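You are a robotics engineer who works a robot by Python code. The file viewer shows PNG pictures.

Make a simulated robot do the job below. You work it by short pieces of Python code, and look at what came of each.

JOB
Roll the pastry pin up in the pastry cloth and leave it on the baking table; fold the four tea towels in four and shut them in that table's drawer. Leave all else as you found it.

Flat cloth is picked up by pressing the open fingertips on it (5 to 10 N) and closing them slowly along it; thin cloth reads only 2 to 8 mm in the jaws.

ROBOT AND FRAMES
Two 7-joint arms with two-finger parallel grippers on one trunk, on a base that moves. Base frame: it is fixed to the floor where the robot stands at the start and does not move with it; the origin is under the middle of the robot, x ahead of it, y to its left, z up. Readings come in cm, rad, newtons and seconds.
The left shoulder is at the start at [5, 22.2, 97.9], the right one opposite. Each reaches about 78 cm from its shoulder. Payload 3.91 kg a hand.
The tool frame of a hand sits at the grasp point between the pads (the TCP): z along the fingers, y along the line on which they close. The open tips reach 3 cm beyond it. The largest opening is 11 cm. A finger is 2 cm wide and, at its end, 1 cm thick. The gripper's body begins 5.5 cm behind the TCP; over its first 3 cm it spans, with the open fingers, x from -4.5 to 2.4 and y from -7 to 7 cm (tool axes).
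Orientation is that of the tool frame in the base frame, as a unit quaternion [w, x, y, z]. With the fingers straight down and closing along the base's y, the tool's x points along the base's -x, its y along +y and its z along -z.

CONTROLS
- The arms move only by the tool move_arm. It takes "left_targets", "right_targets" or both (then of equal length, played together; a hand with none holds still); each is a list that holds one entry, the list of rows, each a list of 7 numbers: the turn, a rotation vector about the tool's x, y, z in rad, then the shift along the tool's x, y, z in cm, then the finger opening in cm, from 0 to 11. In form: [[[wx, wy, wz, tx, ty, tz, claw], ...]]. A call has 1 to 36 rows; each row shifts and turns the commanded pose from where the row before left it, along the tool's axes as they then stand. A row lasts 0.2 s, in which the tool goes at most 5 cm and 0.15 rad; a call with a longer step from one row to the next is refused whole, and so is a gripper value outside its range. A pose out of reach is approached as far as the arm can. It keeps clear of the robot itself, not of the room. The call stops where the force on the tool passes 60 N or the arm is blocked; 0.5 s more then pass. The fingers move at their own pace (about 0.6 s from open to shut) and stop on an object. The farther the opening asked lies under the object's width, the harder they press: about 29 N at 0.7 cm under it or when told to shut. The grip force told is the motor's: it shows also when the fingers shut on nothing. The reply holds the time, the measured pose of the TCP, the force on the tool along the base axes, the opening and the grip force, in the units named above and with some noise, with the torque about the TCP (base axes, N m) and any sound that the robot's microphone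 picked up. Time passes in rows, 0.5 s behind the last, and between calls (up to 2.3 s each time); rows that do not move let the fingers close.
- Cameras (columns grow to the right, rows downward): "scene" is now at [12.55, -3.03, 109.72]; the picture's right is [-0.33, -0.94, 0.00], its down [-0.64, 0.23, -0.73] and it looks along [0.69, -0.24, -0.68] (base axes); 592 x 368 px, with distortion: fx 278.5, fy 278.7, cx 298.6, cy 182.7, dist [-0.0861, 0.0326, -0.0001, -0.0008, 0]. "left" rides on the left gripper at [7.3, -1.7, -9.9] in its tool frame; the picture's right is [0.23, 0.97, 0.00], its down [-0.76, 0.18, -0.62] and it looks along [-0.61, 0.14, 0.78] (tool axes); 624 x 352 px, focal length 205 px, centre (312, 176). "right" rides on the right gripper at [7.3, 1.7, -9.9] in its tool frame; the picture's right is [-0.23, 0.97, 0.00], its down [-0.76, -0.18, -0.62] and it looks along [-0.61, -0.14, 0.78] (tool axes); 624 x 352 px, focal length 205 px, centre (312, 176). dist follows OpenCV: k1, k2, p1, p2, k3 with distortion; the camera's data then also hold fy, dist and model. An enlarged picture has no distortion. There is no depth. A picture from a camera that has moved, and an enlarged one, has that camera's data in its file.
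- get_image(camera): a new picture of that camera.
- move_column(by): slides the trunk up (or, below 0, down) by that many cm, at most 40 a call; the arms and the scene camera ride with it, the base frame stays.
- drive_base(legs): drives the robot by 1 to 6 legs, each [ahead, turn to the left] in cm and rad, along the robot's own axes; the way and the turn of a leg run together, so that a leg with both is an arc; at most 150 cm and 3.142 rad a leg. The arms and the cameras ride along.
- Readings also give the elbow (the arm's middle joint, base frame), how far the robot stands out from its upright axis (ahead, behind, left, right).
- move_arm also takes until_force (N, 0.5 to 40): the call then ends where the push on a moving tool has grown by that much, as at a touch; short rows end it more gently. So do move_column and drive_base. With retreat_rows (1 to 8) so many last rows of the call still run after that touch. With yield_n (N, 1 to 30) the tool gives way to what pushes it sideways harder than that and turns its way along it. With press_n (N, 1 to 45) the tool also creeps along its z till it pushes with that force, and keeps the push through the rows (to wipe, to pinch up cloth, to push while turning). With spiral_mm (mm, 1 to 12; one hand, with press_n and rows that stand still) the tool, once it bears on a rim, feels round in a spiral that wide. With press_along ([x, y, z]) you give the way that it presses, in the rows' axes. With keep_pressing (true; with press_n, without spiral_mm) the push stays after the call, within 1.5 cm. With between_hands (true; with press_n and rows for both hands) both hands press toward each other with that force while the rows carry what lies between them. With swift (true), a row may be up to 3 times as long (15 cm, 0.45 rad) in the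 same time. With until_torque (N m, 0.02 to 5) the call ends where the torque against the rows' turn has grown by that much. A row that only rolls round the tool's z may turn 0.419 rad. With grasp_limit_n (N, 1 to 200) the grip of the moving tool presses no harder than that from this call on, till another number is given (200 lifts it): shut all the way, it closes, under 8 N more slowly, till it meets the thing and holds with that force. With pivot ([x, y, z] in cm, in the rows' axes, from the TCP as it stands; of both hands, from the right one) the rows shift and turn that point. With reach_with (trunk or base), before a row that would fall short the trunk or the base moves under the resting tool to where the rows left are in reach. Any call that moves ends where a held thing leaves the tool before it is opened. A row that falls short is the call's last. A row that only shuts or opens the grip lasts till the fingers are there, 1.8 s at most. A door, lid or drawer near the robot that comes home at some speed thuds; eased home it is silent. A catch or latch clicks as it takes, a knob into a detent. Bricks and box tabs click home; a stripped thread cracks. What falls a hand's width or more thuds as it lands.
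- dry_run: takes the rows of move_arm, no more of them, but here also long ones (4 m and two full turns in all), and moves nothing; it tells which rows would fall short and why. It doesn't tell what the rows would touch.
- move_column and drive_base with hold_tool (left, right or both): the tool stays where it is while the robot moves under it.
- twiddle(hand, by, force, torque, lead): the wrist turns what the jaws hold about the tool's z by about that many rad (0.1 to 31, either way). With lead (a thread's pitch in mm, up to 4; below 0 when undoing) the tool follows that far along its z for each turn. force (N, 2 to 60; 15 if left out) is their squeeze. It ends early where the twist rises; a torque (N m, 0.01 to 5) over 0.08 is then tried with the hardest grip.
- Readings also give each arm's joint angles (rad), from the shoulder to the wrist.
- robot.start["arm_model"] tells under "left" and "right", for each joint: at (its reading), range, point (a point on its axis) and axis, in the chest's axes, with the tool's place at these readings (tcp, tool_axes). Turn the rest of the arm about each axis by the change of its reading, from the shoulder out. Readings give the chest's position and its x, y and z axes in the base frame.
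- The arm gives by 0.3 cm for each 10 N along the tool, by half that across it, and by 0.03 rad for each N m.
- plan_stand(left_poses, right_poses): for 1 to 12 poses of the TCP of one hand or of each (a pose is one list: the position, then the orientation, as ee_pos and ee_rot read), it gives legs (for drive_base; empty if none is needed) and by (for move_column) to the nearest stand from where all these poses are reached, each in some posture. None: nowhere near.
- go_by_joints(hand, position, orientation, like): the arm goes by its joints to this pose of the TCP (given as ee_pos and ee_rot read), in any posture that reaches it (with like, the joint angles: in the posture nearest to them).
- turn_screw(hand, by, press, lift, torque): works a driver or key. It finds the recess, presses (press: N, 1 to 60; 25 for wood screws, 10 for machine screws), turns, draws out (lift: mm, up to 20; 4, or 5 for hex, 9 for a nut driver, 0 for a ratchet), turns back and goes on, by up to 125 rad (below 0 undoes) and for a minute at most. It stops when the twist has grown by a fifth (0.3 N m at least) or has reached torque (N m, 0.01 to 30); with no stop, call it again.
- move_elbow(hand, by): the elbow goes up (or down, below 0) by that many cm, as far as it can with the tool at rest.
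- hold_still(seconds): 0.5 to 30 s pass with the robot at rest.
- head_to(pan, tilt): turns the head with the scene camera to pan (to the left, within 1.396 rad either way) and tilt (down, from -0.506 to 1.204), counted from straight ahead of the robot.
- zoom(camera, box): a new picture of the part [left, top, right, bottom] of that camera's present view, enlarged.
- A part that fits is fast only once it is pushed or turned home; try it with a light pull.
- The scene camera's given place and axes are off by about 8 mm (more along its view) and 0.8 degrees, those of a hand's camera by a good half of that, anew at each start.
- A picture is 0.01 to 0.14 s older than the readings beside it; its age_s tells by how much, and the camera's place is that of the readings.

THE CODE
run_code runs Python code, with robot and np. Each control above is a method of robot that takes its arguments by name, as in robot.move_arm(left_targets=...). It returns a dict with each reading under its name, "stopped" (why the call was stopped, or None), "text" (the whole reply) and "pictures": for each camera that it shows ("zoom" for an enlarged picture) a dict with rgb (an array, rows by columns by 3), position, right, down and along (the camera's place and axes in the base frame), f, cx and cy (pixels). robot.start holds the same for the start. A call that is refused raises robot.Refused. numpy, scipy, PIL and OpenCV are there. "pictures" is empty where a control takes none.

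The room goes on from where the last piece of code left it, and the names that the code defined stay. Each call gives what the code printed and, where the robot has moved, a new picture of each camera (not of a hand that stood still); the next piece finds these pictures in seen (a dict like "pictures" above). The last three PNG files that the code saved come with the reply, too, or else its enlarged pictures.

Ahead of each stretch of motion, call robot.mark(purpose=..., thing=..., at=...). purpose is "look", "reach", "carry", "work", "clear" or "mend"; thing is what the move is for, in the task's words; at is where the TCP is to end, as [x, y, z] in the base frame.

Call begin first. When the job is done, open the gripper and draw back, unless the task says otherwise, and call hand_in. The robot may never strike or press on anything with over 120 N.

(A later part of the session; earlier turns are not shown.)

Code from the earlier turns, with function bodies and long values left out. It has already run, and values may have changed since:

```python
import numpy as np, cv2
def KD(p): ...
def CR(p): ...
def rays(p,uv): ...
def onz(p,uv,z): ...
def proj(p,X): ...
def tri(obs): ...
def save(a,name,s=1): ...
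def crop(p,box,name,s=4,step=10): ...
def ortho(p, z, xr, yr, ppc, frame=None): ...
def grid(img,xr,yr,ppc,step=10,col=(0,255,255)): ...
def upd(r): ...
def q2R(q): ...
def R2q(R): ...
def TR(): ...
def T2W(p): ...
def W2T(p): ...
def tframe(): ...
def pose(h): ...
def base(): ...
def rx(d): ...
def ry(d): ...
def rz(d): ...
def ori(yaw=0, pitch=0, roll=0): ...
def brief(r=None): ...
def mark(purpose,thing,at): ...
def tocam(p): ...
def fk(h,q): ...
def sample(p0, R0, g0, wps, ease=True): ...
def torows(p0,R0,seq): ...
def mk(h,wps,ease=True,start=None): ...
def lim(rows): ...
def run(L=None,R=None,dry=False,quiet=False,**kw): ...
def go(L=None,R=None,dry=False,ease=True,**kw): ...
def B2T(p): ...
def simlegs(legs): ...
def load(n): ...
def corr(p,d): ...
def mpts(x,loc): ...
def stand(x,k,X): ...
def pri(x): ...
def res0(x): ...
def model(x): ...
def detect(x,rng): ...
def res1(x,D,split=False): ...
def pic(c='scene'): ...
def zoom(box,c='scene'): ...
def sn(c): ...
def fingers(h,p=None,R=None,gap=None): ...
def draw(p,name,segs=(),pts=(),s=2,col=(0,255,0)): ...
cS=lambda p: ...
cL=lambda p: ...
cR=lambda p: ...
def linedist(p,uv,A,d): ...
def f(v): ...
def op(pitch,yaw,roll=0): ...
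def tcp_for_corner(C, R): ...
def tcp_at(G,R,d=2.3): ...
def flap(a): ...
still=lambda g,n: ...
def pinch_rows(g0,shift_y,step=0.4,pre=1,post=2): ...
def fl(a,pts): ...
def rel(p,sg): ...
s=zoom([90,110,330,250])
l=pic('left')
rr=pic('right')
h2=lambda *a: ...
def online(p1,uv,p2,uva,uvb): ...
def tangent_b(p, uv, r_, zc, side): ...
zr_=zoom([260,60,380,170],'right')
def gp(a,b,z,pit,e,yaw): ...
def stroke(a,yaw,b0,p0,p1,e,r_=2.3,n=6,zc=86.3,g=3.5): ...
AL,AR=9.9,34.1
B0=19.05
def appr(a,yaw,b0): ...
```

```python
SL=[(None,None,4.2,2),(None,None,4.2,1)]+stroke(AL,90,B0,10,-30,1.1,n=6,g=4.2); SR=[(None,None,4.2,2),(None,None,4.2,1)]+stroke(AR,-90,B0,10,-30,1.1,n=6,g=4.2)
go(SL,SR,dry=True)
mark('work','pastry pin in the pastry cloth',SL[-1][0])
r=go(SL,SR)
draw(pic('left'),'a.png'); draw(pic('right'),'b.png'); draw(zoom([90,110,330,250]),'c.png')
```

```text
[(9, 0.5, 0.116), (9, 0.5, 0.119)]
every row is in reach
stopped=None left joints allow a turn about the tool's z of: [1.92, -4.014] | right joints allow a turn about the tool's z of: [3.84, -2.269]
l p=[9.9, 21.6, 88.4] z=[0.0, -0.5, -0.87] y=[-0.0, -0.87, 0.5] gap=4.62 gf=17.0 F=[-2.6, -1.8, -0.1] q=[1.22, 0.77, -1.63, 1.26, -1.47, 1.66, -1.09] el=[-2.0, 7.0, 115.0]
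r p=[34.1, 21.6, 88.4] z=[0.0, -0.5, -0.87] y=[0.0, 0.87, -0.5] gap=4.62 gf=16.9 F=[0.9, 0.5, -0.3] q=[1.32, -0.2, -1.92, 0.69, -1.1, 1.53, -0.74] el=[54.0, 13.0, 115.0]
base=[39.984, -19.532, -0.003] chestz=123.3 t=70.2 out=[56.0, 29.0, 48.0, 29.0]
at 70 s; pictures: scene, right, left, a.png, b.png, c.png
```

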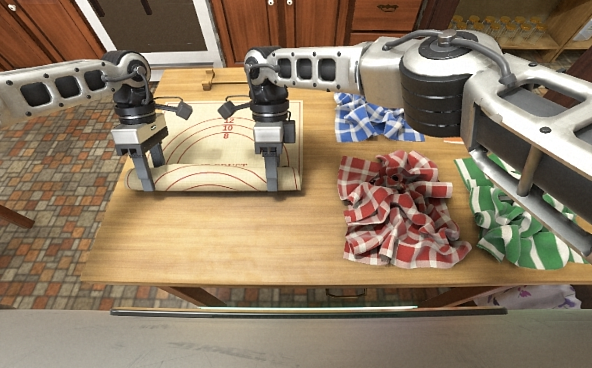

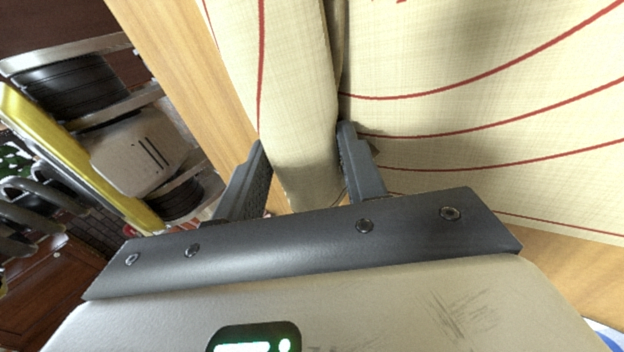

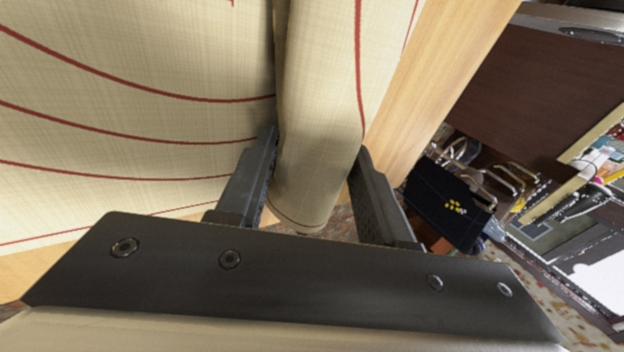

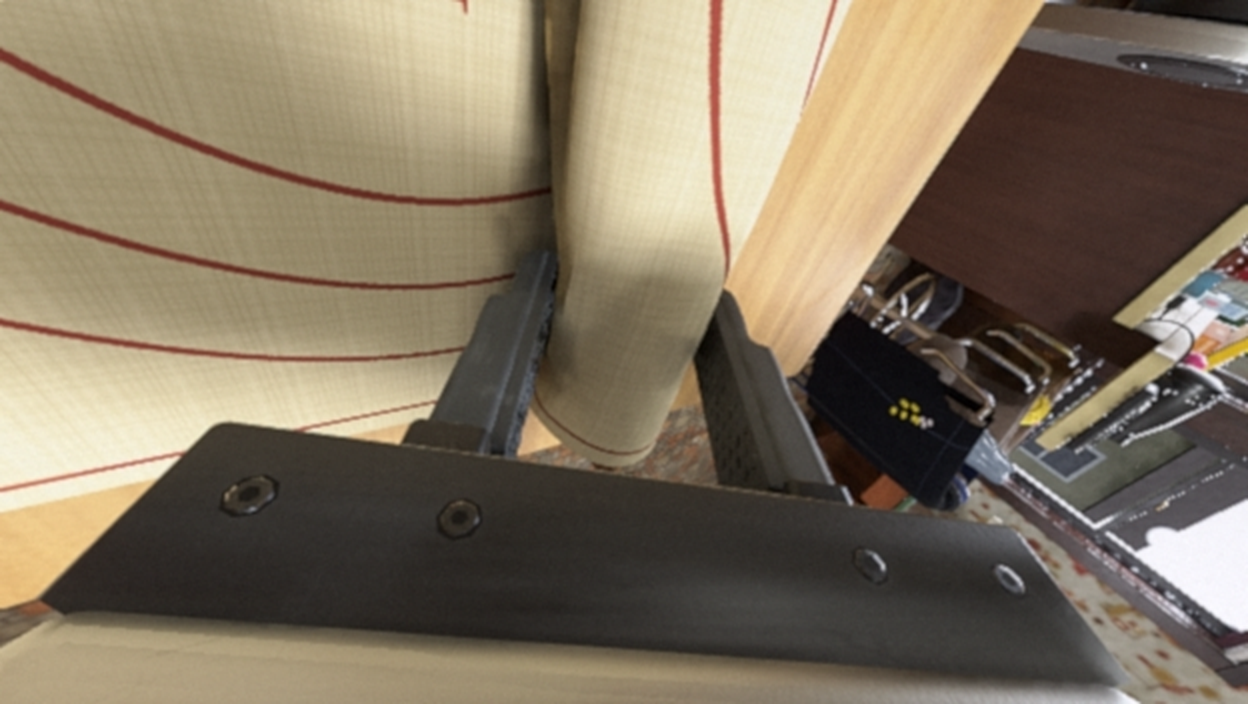

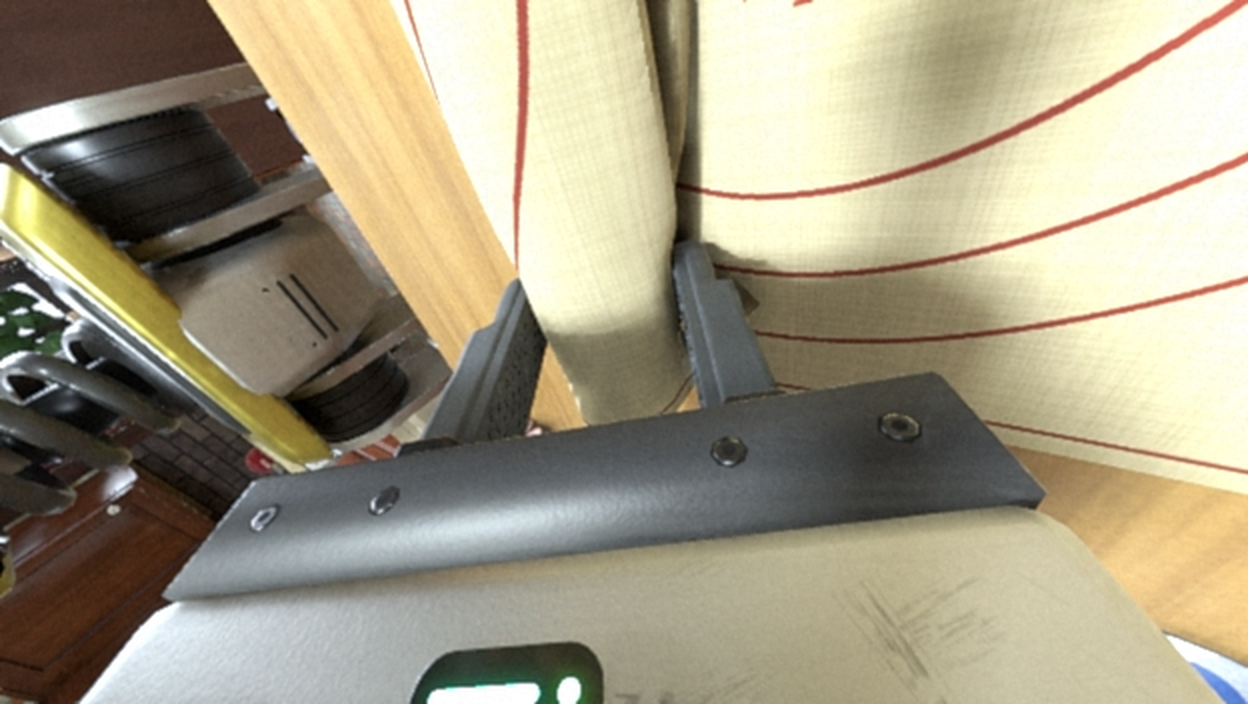

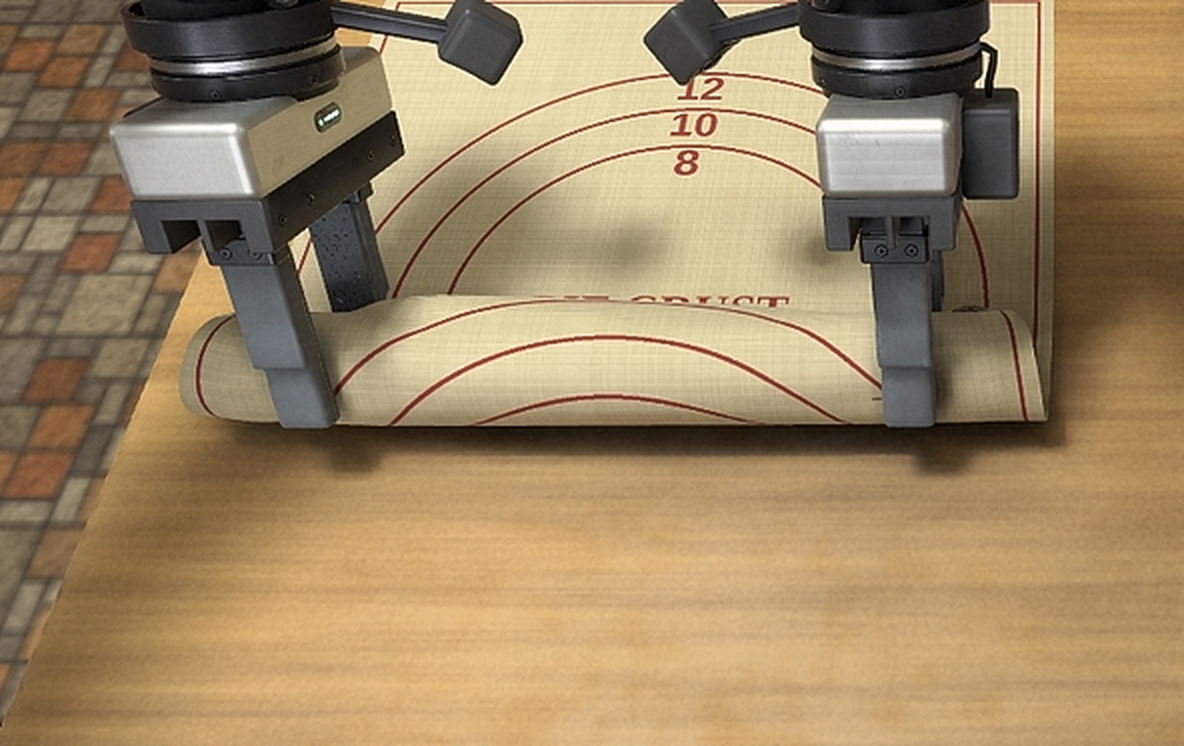

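```python
def around(a,yaw,b,pit,gap,emax=1.1,zc=86.3,cl=2.1):
    ph=np.radians(abs(pit)); e=min(emax,(cl-(gap/2+1)*np.sin(ph)+0.1)/np.cos(ph))
    P,R=gp(a,b,zc,pit,e,yaw); return (P,R,gap,1)
B1=20.55
def regrip(a,yaw,b):
    W=[around(a,yaw,b,p,g,cl=c) for p,g,c in[(-28,5.6,2.1),(-22,6.6,2.1),(-14,6.6,1.9),(-6,6.6,1.6),(2,6.6,1.4),(10,6.6,1.8),(18,6.3,2.15),(26,5.6,2.25),(32,5.0,2.25),(32,4.2,2.05)]]
    P,R=gp(a,b,86.3,32,0.6,yaw); W[-1]=(P,R,4.2,1); W.append((P,R,4.2,1)); return W
SL=regrip(AL,90,B1)+stroke(AL,90,B1,32,-28,0.6,n=8,g=4.2); SR=regrip(AR,-90,B1)+stroke(AR,-90,B1,32,-28,0.6,n=8,g=4.2)
for w in SL: print(w[0].round(2),w[2],'far',(w[0]+w[1]@[0,-w[2]/2-1,3]).round(1),'near',(w[0]+w[1]@[0,max(w[2],4.6)/2+1,3]).round(1))
go(SL,SR,dry=True)
```

```text
[ 9.9  21.74 88.53] 5.6 far [ 9.9 23.7 84.1] near [ 9.9 17.  87.7]
[ 9.9  21.44 88.49] 6.6 far [ 9.9 24.3 84.1] near [ 9.9 16.3 87.3]
[ 9.9  21.04 88.25] 6.6 far [ 9.9 24.5 84.3] near [ 9.9 16.1 86.4]
[ 9.9  20.75 88.19] 6.6 far [ 9.9 24.7 84.8] near [ 9.9 16.2 85.7]
[ 9.9  20.48 88.2 ] 6.6 far [ 9.9 24.9 85.4] near [ 9.9 16.3 85.1]
[ 9.9  20.22 88.17] 6.6 far [ 9.9 25.  86. ] near [ 9.9 16.5 84.5]
[ 9.9  19.94 88.19] 6.3 far [ 9.9 24.8 86.6] near [ 9.9 16.9 84. ]
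[ 9.9  19.57 88.31] 5.6 far [ 9.9 24.3 87.3] near [ 9.9 17.5 83.9]
[ 9.9  19.27 88.35] 5.0 far [ 9.9 23.8 87.7] near [ 9.9 17.9 83.9]
[ 9.9  19.28 88.34] 4.2 far [ 9.9 23.5 87.4] near [ 9.9 18.1 84. ]
[ 9.9  19.28 88.34] 4.2 far [ 9.9 23.5 87.4] near [ 9.9 18.1 84. ]
[ 9.9  19.86 88.48] 4.2 far [ 9.9 23.9 87. ] near [ 9.9 18.1 84.4]
[ 9.9  20.45 88.6 ] 4.2 far [ 9.9 24.3 86.6] near [ 9.9 18.2 84.8]
[ 9.9  21.06 88.67] 4.2 far [ 9.9 24.6 86.2] near [ 9.9 18.3 85.2]
[ 9.9  21.67 88.7 ] 4.2 far [ 9.9 24.9 85.8] near [ 9.9 18.5 85.6]
[ 9.9  22.29 88.69] 4.2 far [ 9.9 25.1 85.4] near [ 9.9 18.7 86. ]
[ 9.9  22.9  88.64] 4.2 far [ 9.9 25.2 85. ] near [ 9.9 19.  86.5]
[ 9.9  23.5  88.55] 4.2 far [ 9.9 25.4 84.7] near [ 9.9 19.4 86.9]
[ 9.9  24.09 88.42] 4.2 far [ 9.9 25.4 84.3] near [ 9.9 19.8 87.3]
[(19, 0.61, 0.14), (19, 0.61, 0.14)]
every row is in reach
at 70 s; pictures: scene
```

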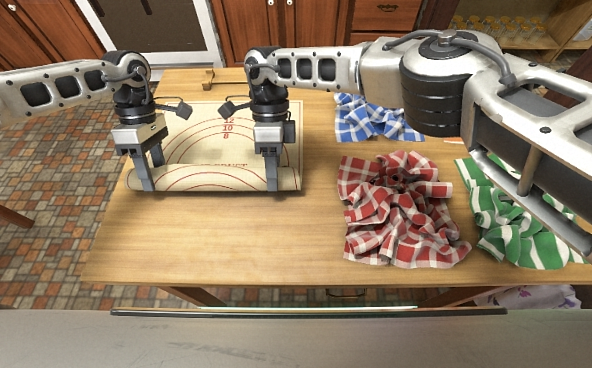

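```python
def regrip(a,yaw,b):
    W=[around(a,yaw,b,p,g,cl=c) for p,g,c in[(-28,5.6,1.9),(-22,6.6,1.9),(-14,6.6,1.8),(-6,6.6,1.6),(2,6.6,1.4),(10,6.6,1.7),(18,6.3,1.9),(25,5.6,2.0)]]
    P,R=gp(a,b,86.3,28,0.6,yaw); W+=[(P+[0,0,.1],R,4.8,1),(P,R,4.2,1),(P,R,4.2,1)]; return W
SL=regrip(AL,90,B1)+stroke(AL,90,B1,28,-28,0.6,n=8,g=4.2); SR=regrip(AR,-90,B1)+stroke(AR,-90,B1,28,-28,0.6,n=8,g=4.2)
mark('work','pastry pin in the pastry cloth',SL[-1][0])
r=go(SL,SR)
draw(pic('left'),'a.png'); draw(pic('right'),'b.png'); draw(zoom([90,100,330,240]),'c.png')
```

```text
stopped=None left joints allow a turn about the tool's z of: [1.745, -4.189] | right joints allow a turn about the tool's z of: [3.84, -2.094]
l p=[9.9, 23.9, 88.5] z=[-0.0, -0.47, -0.88] y=[0.0, -0.88, 0.47] gap=4.62 gf=18.2 F=[-1.5, -0.0, 3.1] q=[1.24, 0.72, -1.64, 1.16, -1.48, 1.65, -1.13] el=[-0.0, 8.0, 116.0]
r p=[34.1, 23.9, 88.4] z=[-0.0, -0.47, -0.88] y=[-0.0, 0.88, -0.47] gap=4.62 gf=18.9 F=[2.3, -1.3, -0.1] q=[1.28, -0.28, -1.88, 0.48, -1.16, 1.58, -0.84] el=[52.0, 12.0, 115.0]
base=[39.984, -19.532, -0.003] chestz=123.4 t=74.5 out=[58.0, 29.0, 46.0, 29.0]
at 75 s; pictures: scene, right, left, a.png, b.png, c.png
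```

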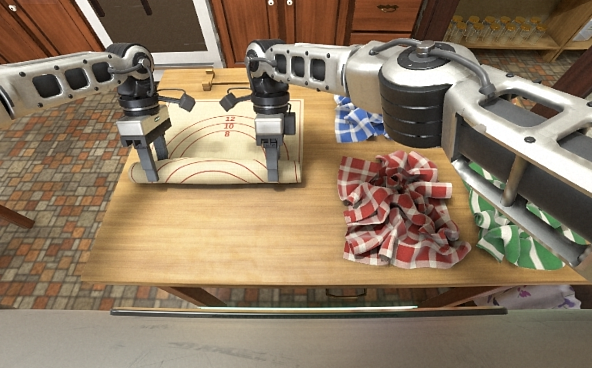

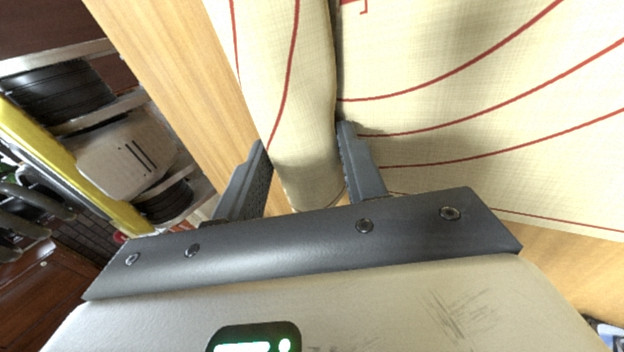

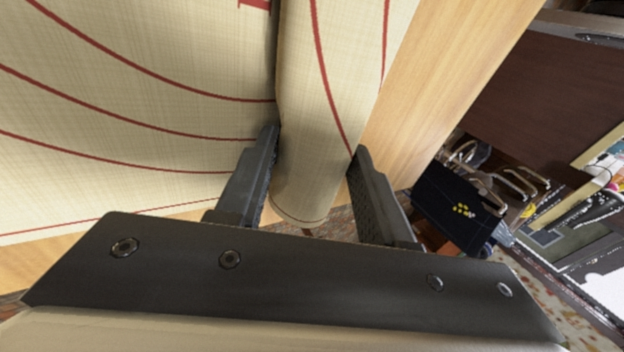

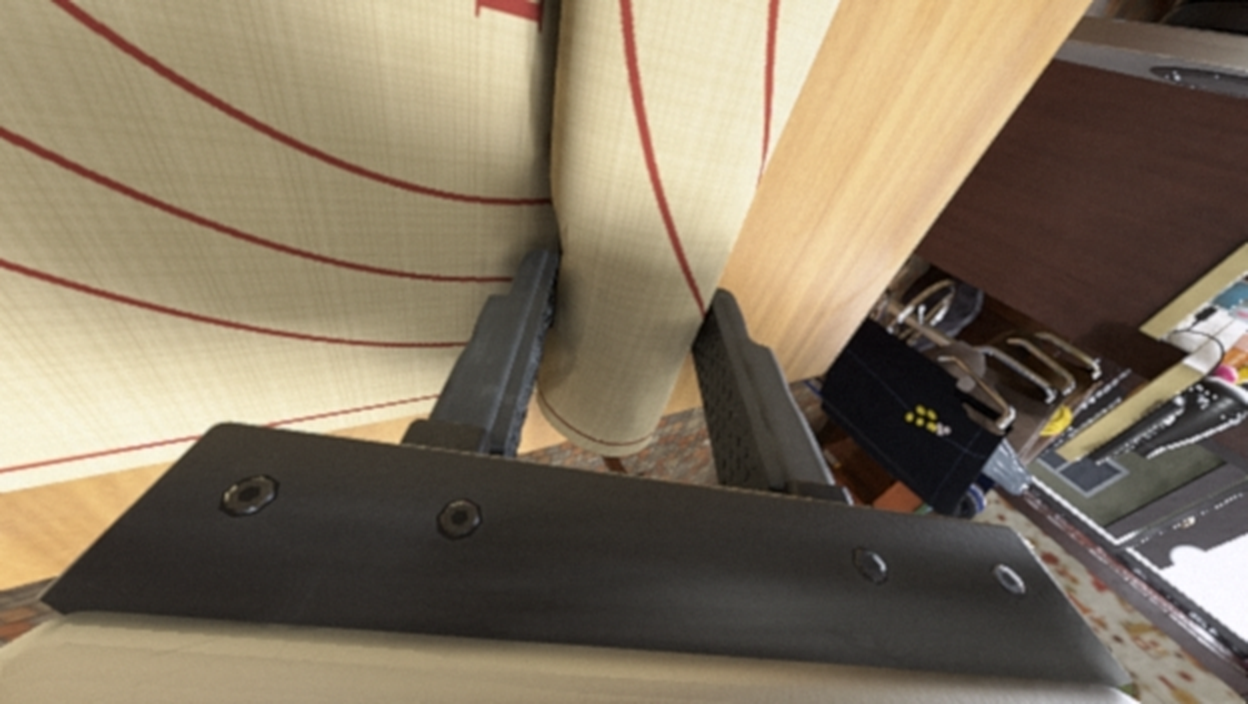

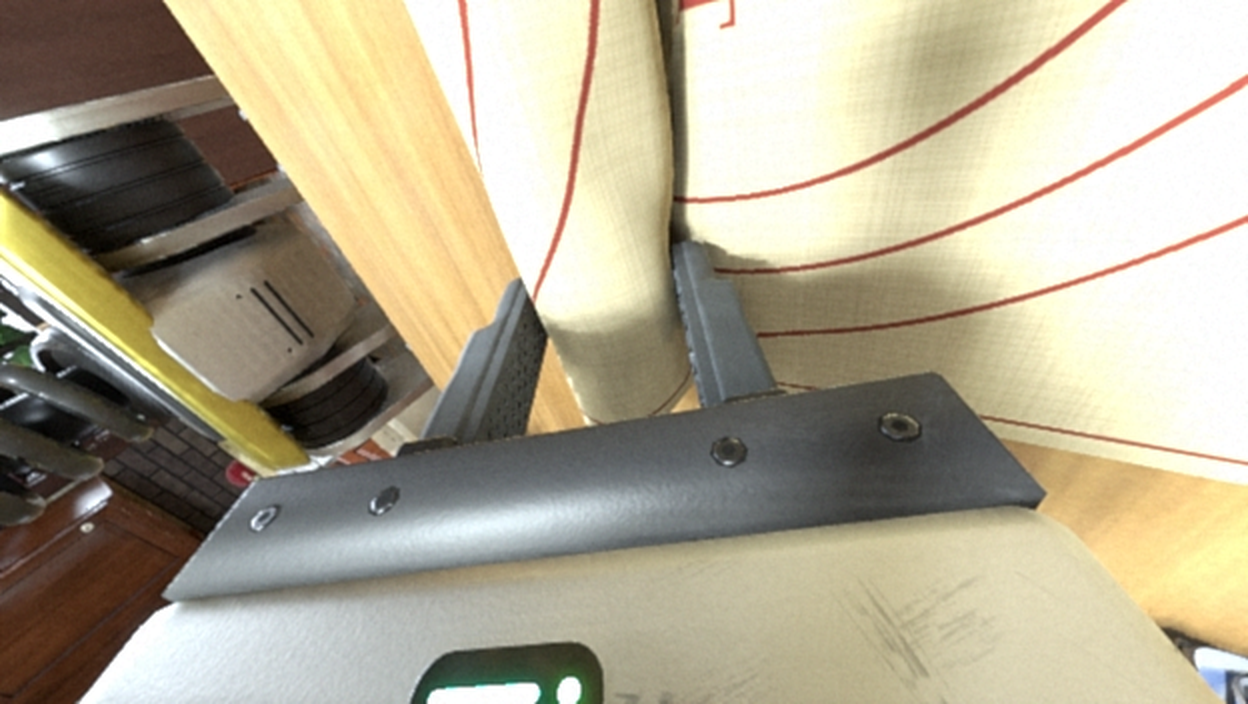

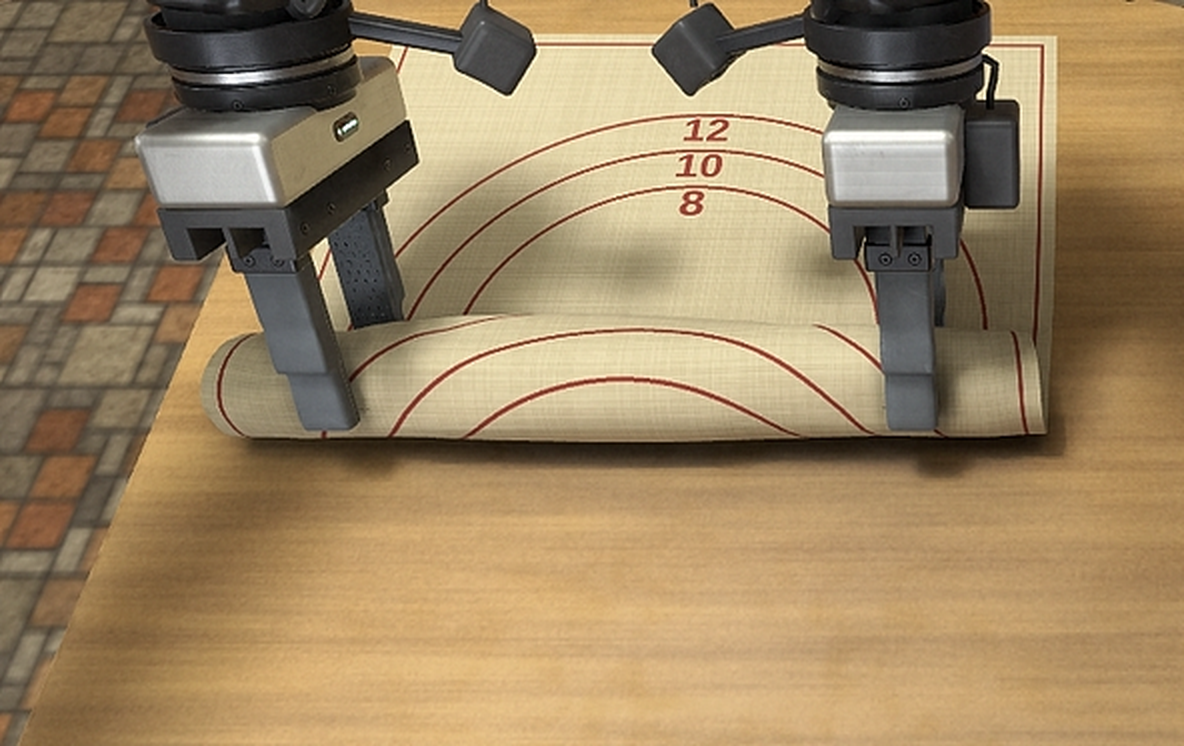

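```python
def push_pose(a,yaw,bc,pit=45,dz=0):
    R=op(pit,yaw); ph=np.radians(pit)
    tip=np.array([a,bc-np.cos(ph),84.3+np.sin(ph)+dz])   # bc: b of the leading tip corner
    return tip-3*R[:,2],R
def tobehind(a,yaw):
    p,R=pose('left' if yaw>0 else 'right')
    W=[(p-R[:,2]*0.7,R,5.8,1),(np.array([a,23.6,91.3]),op(-14,yaw),6.4,3),(np.array([a,20.5,93.0]),op(10,yaw),5,3)]
    P,R=push_pose(a,yaw,18.6,36,3.0); W.append((P,R,1.0,4))
    P,R=push_pose(a,yaw,19.6); W.append((P,R,0.3,3))
    P,R=push_pose(a,yaw,25.5); W.append((P,R,0.3,8))
    return W
go(tobehind(AL,90),tobehind(AR,-90),dry=True)
for P,R,g in sample(*pose('left'),4.2,tobehind(AL,90))[:15]: print(round(g,1),'far',(P+R@[0,-g/2,3]).round(1),'near',(P+R@[0,g/2,3]).round(1))
```

```text
[(22, 1.61, 0.151), (22, 1.61, 0.151)]
left hand would fall short: row 20, 21, 22 (row 20: joint 5 at its end (1 is at the shoulder); short by 0.5 cm and 0.0 rad; another posture of the arm reaches the last pose; with reach_with the robot looks for a place from which the rows are in reach)
5.8 far [ 9.9 25.4 85.1] near [ 9.9 20.2 87.8]
6.0 far [ 9.9 25.5 85.8] near [ 9.9 20.1 88.4]
6.2 far [ 9.9 25.8 86.7] near [ 9.9 20.  88.8]
6.4 far [ 9.9 26.  87.6] near [ 9.9 19.8 89.2]
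5.9 far [ 9.9 25.5 88.7] near [ 9.9 19.6 89.4]
5.5 far [ 9.9 24.5 89.8] near [ 9.9 19.1 89.6]
5.0 far [ 9.9 23.5 90.5] near [ 9.9 18.6 89.6]
4.0 far [ 9.9 22.  90.5] near [ 9.9 18.2 89.3]
3.0 far [ 9.9 20.3 90. ] near [ 9.9 17.6 88.7]
2.0 far [ 9.9 18.9 89.1] near [ 9.9 17.2 88.1]
1.0 far [ 9.9 18.2 88.2] near [ 9.9 17.4 87.6]
0.8 far [ 9.9 18.4 87.1] near [ 9.9 17.8 86.6]
0.5 far [ 9.9 18.7 85.8] near [ 9.9 18.3 85.4]
0.3 far [ 9.9 19.  85.1] near [ 9.9 18.8 84.9]
0.3 far [ 9.9 19.5 85.1] near [ 9.9 19.3 84.9]
at 75 s; pictures: scene
```

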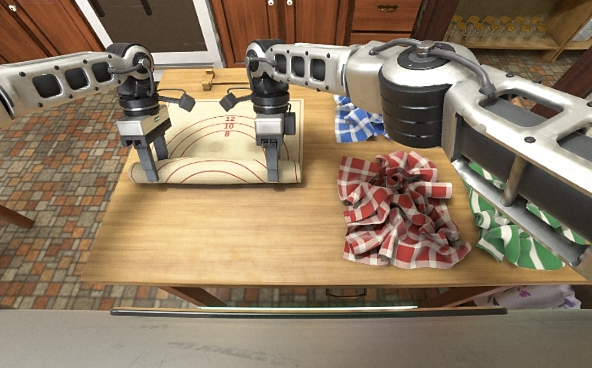

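```python
def tobehind(a,yaw,pit):
    p,R=pose('left' if yaw>0 else 'right')
    W=[(p-R[:,2]*0.7,R,5.8,1),(np.array([a,23.6,91.3]),op(-14,yaw),6.4,3),(np.array([a,20.5,93.0]),op(8,yaw),5,3)]
    P,R=push_pose(a,yaw,18.6,28,3.0); W.append((P,R,1.0,4))
    P,R=push_pose(a,yaw,19.6,pit); W.append((P,R,0.3,3))
    P,R=push_pose(a,yaw,25.5,pit); W.append((P,R,0.3,8))
    return W
for pit in(35,):
    go(tobehind(AL,90,pit)+[(*push_pose(AL,90,45,42),0.3,12)],tobehind(AR,-90,pit)+[(*push_pose(AR,-90,45,48),0.3,12)],dry=True)
```

```text
[(34, 2.01, 0.14), (34, 1.99, 0.139)]
every row is in reach
at 75 s; pictures: scene
```

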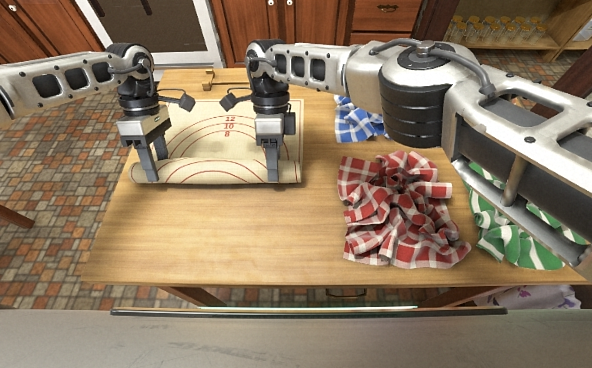

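```python
WL=tobehind(AL,90,35);WR=tobehind(AR,-90,35)
mark('work','pastry pin in the pastry cloth',WL[-1][0])
r=go(WL,WR)
draw(pic('left'),'a.png'); draw(pic('right'),'b.png'); draw(zoom([90,70,330,210]),'c.png')
```

```text
stopped=None left joints allow a turn about the tool's z of: [2.793, -4.538] | right joints allow a turn about the tool's z of: [2.967, -3.84]
l p=[9.9, 23.0, 87.3] z=[0.0, 0.57, -0.82] y=[-0.0, -0.82, -0.57] gap=0.46 gf=0.1 F=[-2.3, -0.6, 2.4] q=[0.3, 1.12, -0.84, 2.02, -2.7, 0.96, -0.59] el=[-9.0, -9.0, 110.0]
r p=[34.1, 23.1, 87.3] z=[0.0, 0.57, -0.82] y=[0.0, 0.82, 0.57] gap=0.46 gf=0.0 F=[-0.3, -3.0, 0.4] q=[1.49, -0.1, -2.21, 1.6, -2.35, 1.18, 0.53] el=[57.0, 15.0, 120.0]
base=[39.984, -19.532, -0.003] chestz=123.5 t=80.2 out=[45.0, 29.0, 56.0, 29.0]
at 80 s; pictures: scene, right, left, a.png, b.png, c.png
```

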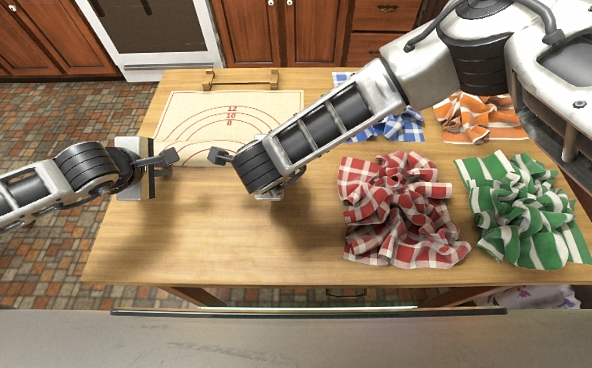

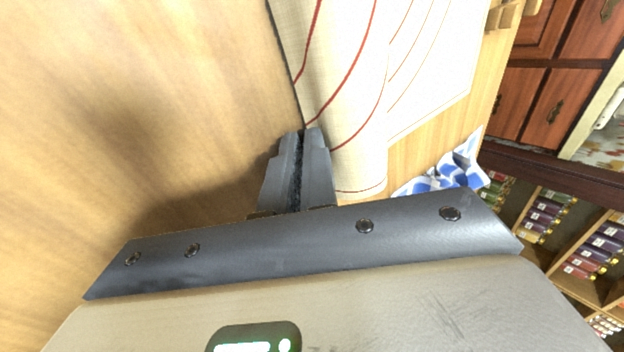

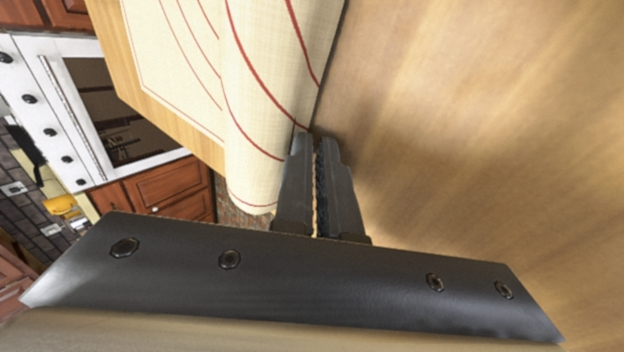

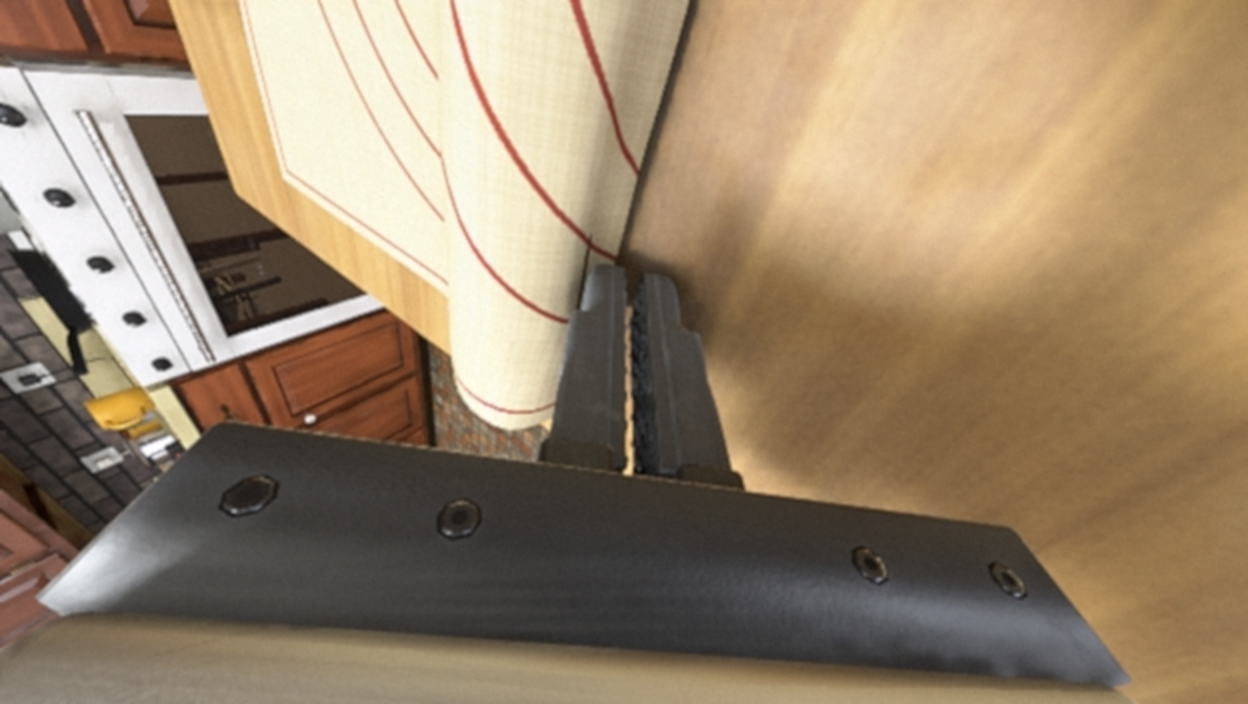

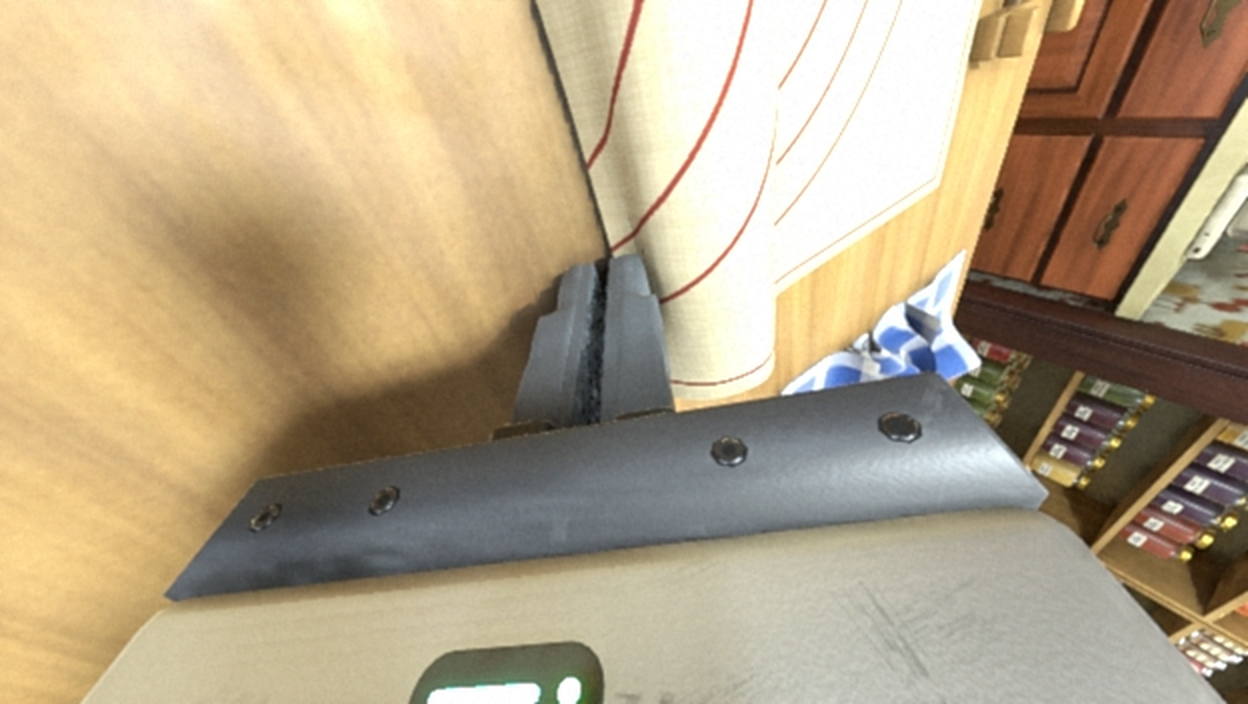

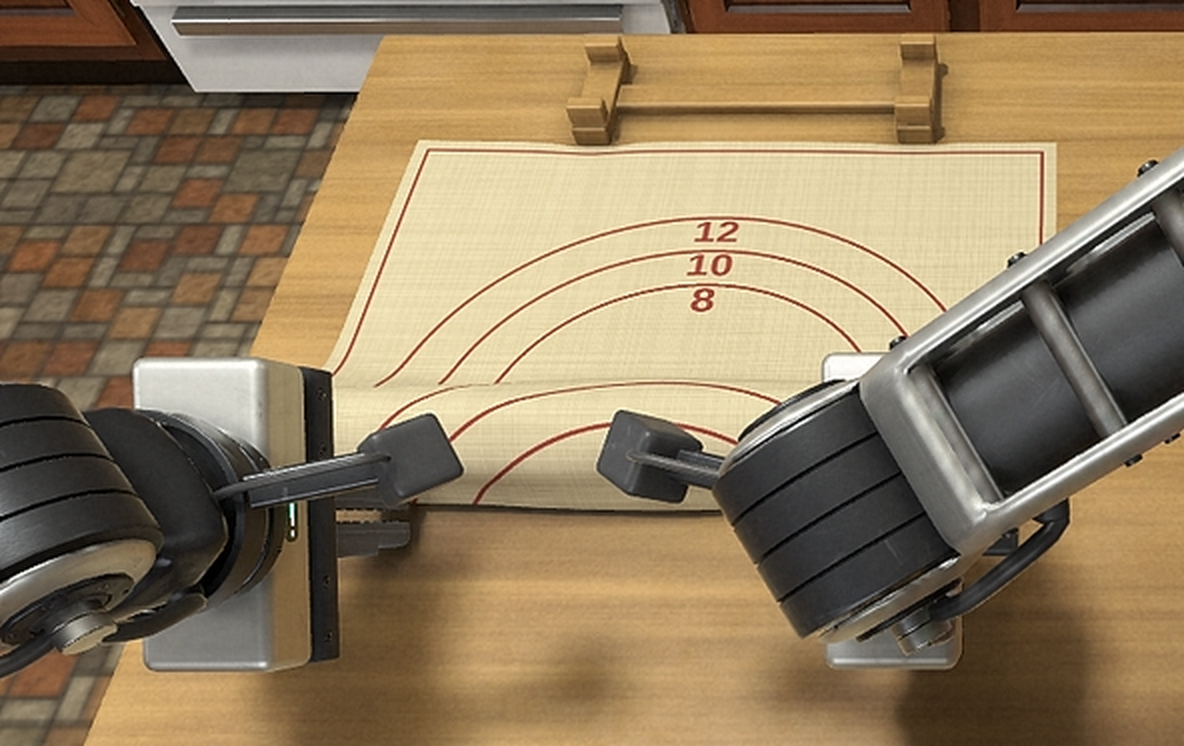

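```python
s=zoom([90,70,330,210]); l=pic('left'); rr=pic('right')
print([tangent_b(rr,h2(*u),2.4,86.4,1) for u in[(775,340),(776,250),(778,100)]],[tangent_b(l,h2(*u),2.4,86.4,1) for u in[(451,350),(447,250),(440,100)]])
print([tangent_b(s,h2(*u),2.4,86.4,1) for u in[(345,386),(500,382),(660,379),(780,380)]])
print('rest feet',onz(s,np.array([[573,144],[610,144],[897,141],[935,141]])/2,83.85).round(2).tolist())
print('tail',onz(s,np.array([[418,141],[1056,143]])/2,83.97).round(2).tolist())
```

```text
[(37.8, 27.8), (34.1, 27.9), (29.8, 28.03)] [(6.8, 27.75), (10.6, 27.73), (14.5, 27.74)]
[(8.0, 27.83), (15.0, 28.03), (22.2, 28.16), (27.6, 28.07)]
rest feet [[13.09, 50.8, 83.85], [15.18, 50.78, 83.85], [31.32, 50.89, 83.85], [33.46, 50.87, 83.85]]
tail [[4.34, 50.98, 83.97], [40.25, 50.5, 83.97]]
at 80 s; pictures: 127_zoom.png
```

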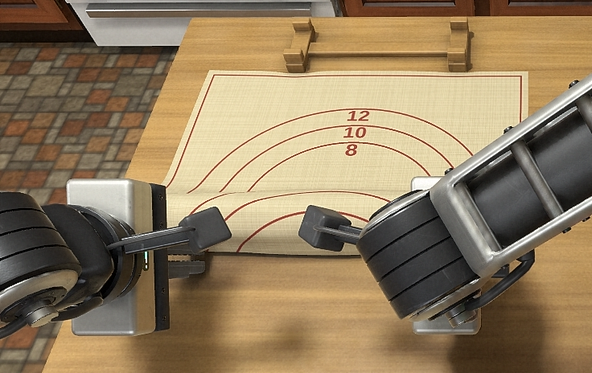

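```python
B2=27.8
def dragback(a,yaw):
    p,R=pose('left' if yaw>0 else 'right')
    W=[(p+[0,-0.7,2.2],op(29,yaw),0.6,2),(np.array([a,24.0,92.6]),op(18,yaw),4.5,3)]
    P,R=gp(a,B2,86.4,8,0.7,yaw)
    W+=[(P+[0,-0.6,3.2],R,6.6,2),(P,R,6.4,3),(P,R,4.2,2),(P,R,4.2,1)]
    W+=[(*gp(a,B2-2.5,87.9,2,0.7,yaw),4.2,3),(*gp(a,21,88.0,-16,0.7,yaw),4.2,4),(*gp(a,17.5,86.6,-28,0.7,yaw),4.2,4)]
    return W
WL=dragback(AL,90);WR=dragback(AR,-90)
for P,R,g in sample(*pose('left'),0.3,WL)[:11]: print(round(g,1),'far',(P+R@[0,-g/2-1,3]).round(1),'near',(P+R@[0,g/2,3]).round(1))
go(WL,WR,dry=True)
```

```text
0.4 far [ 9.9 25.2 86.4] near [ 9.9 24.  85.6]
0.6 far [ 9.9 24.9 87.5] near [ 9.9 23.5 86.7]
1.9 far [ 9.9 25.6 88.9] near [ 9.9 23.  87.6]
3.2 far [ 9.9 26.7 90.2] near [ 9.9 22.8 88.6]
4.5 far [ 9.9 28.  90.8] near [ 9.9 22.8 89.1]
5.6 far [ 9.9 29.9 90.2] near [ 9.9 23.5 88.9]
6.6 far [ 9.9 31.6 89.5] near [ 9.9 24.  88.4]
6.5 far [ 9.9 31.8 88.4] near [ 9.9 24.4 87.4]
6.5 far [ 9.9 32.  87. ] near [ 9.9 24.6 86. ]
6.4 far [ 9.9 32.1 86.3] near [ 9.9 24.7 85.3]
5.3 far [ 9.9 31.5 86.2] near [ 9.9 25.3 85.3]
[(24, 1.58, 0.106), (24, 1.57, 0.106)]
every row is in reach
at 80 s; pictures: scene
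```

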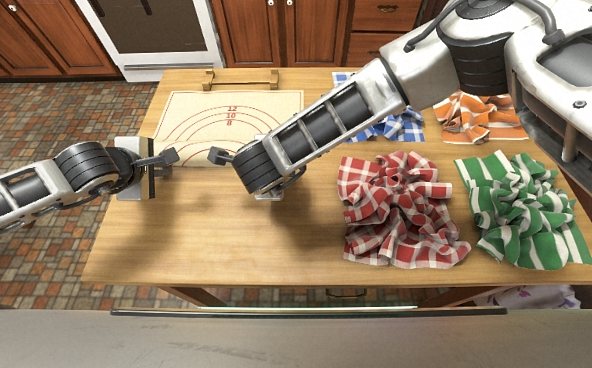

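```python
mark('mend','pastry pin in the pastry cloth',WL[-1][0])
r=go(WL,WR)
draw(pic('left'),'a.png'); draw(pic('right'),'b.png'); draw(zoom([80,90,330,240]),'c.png')
```

```text
stopped=stopped in row 13 (right hand): the force on the tool passed its limit at 64 N (the readings are from after the stop); the commanded pose is now the measured one left joints allow a turn about the tool's z of: [2.094, -4.538] | right joints allow a turn about the tool's z of: [3.316, -2.618] | stops so far: 1, the hardest at 64 N | stopped in row 13 (right hand): the force on the tool passed its limit at 64 N (the readings are from after the stop); the commanded pose is now the measured one
l p=[9.8, 27.8, 91.9] z=[-0.01, 0.11, -0.99] y=[-0.01, -0.99, -0.11] gap=4.25 gf=0.1 F=[-2.2, -2.1, 9.2] q=[0.77, 0.87, -0.86, 1.63, -2.11, 1.55, -1.01] el=[-4.0, 1.0, 110.0]
r p=[33.8, 27.6, 91.8] z=[-0.01, 0.09, -1.0] y=[-0.01, 1.0, 0.09] gap=4.22 gf=0.1 F=[1.6, -1.9, 7.2] q=[1.49, -0.04, -1.92, 1.18, -1.6, 1.19, -0.32] el=[59.0, 15.0, 120.0]
base=[39.987, -19.51, -0.003] chestz=123.3 t=83.1 out=[52.0, 29.0, 51.0, 29.0]
at 83 s; hardest force stop 64 N; pictures: scene, right, left, a.png, b.png, c.png
```

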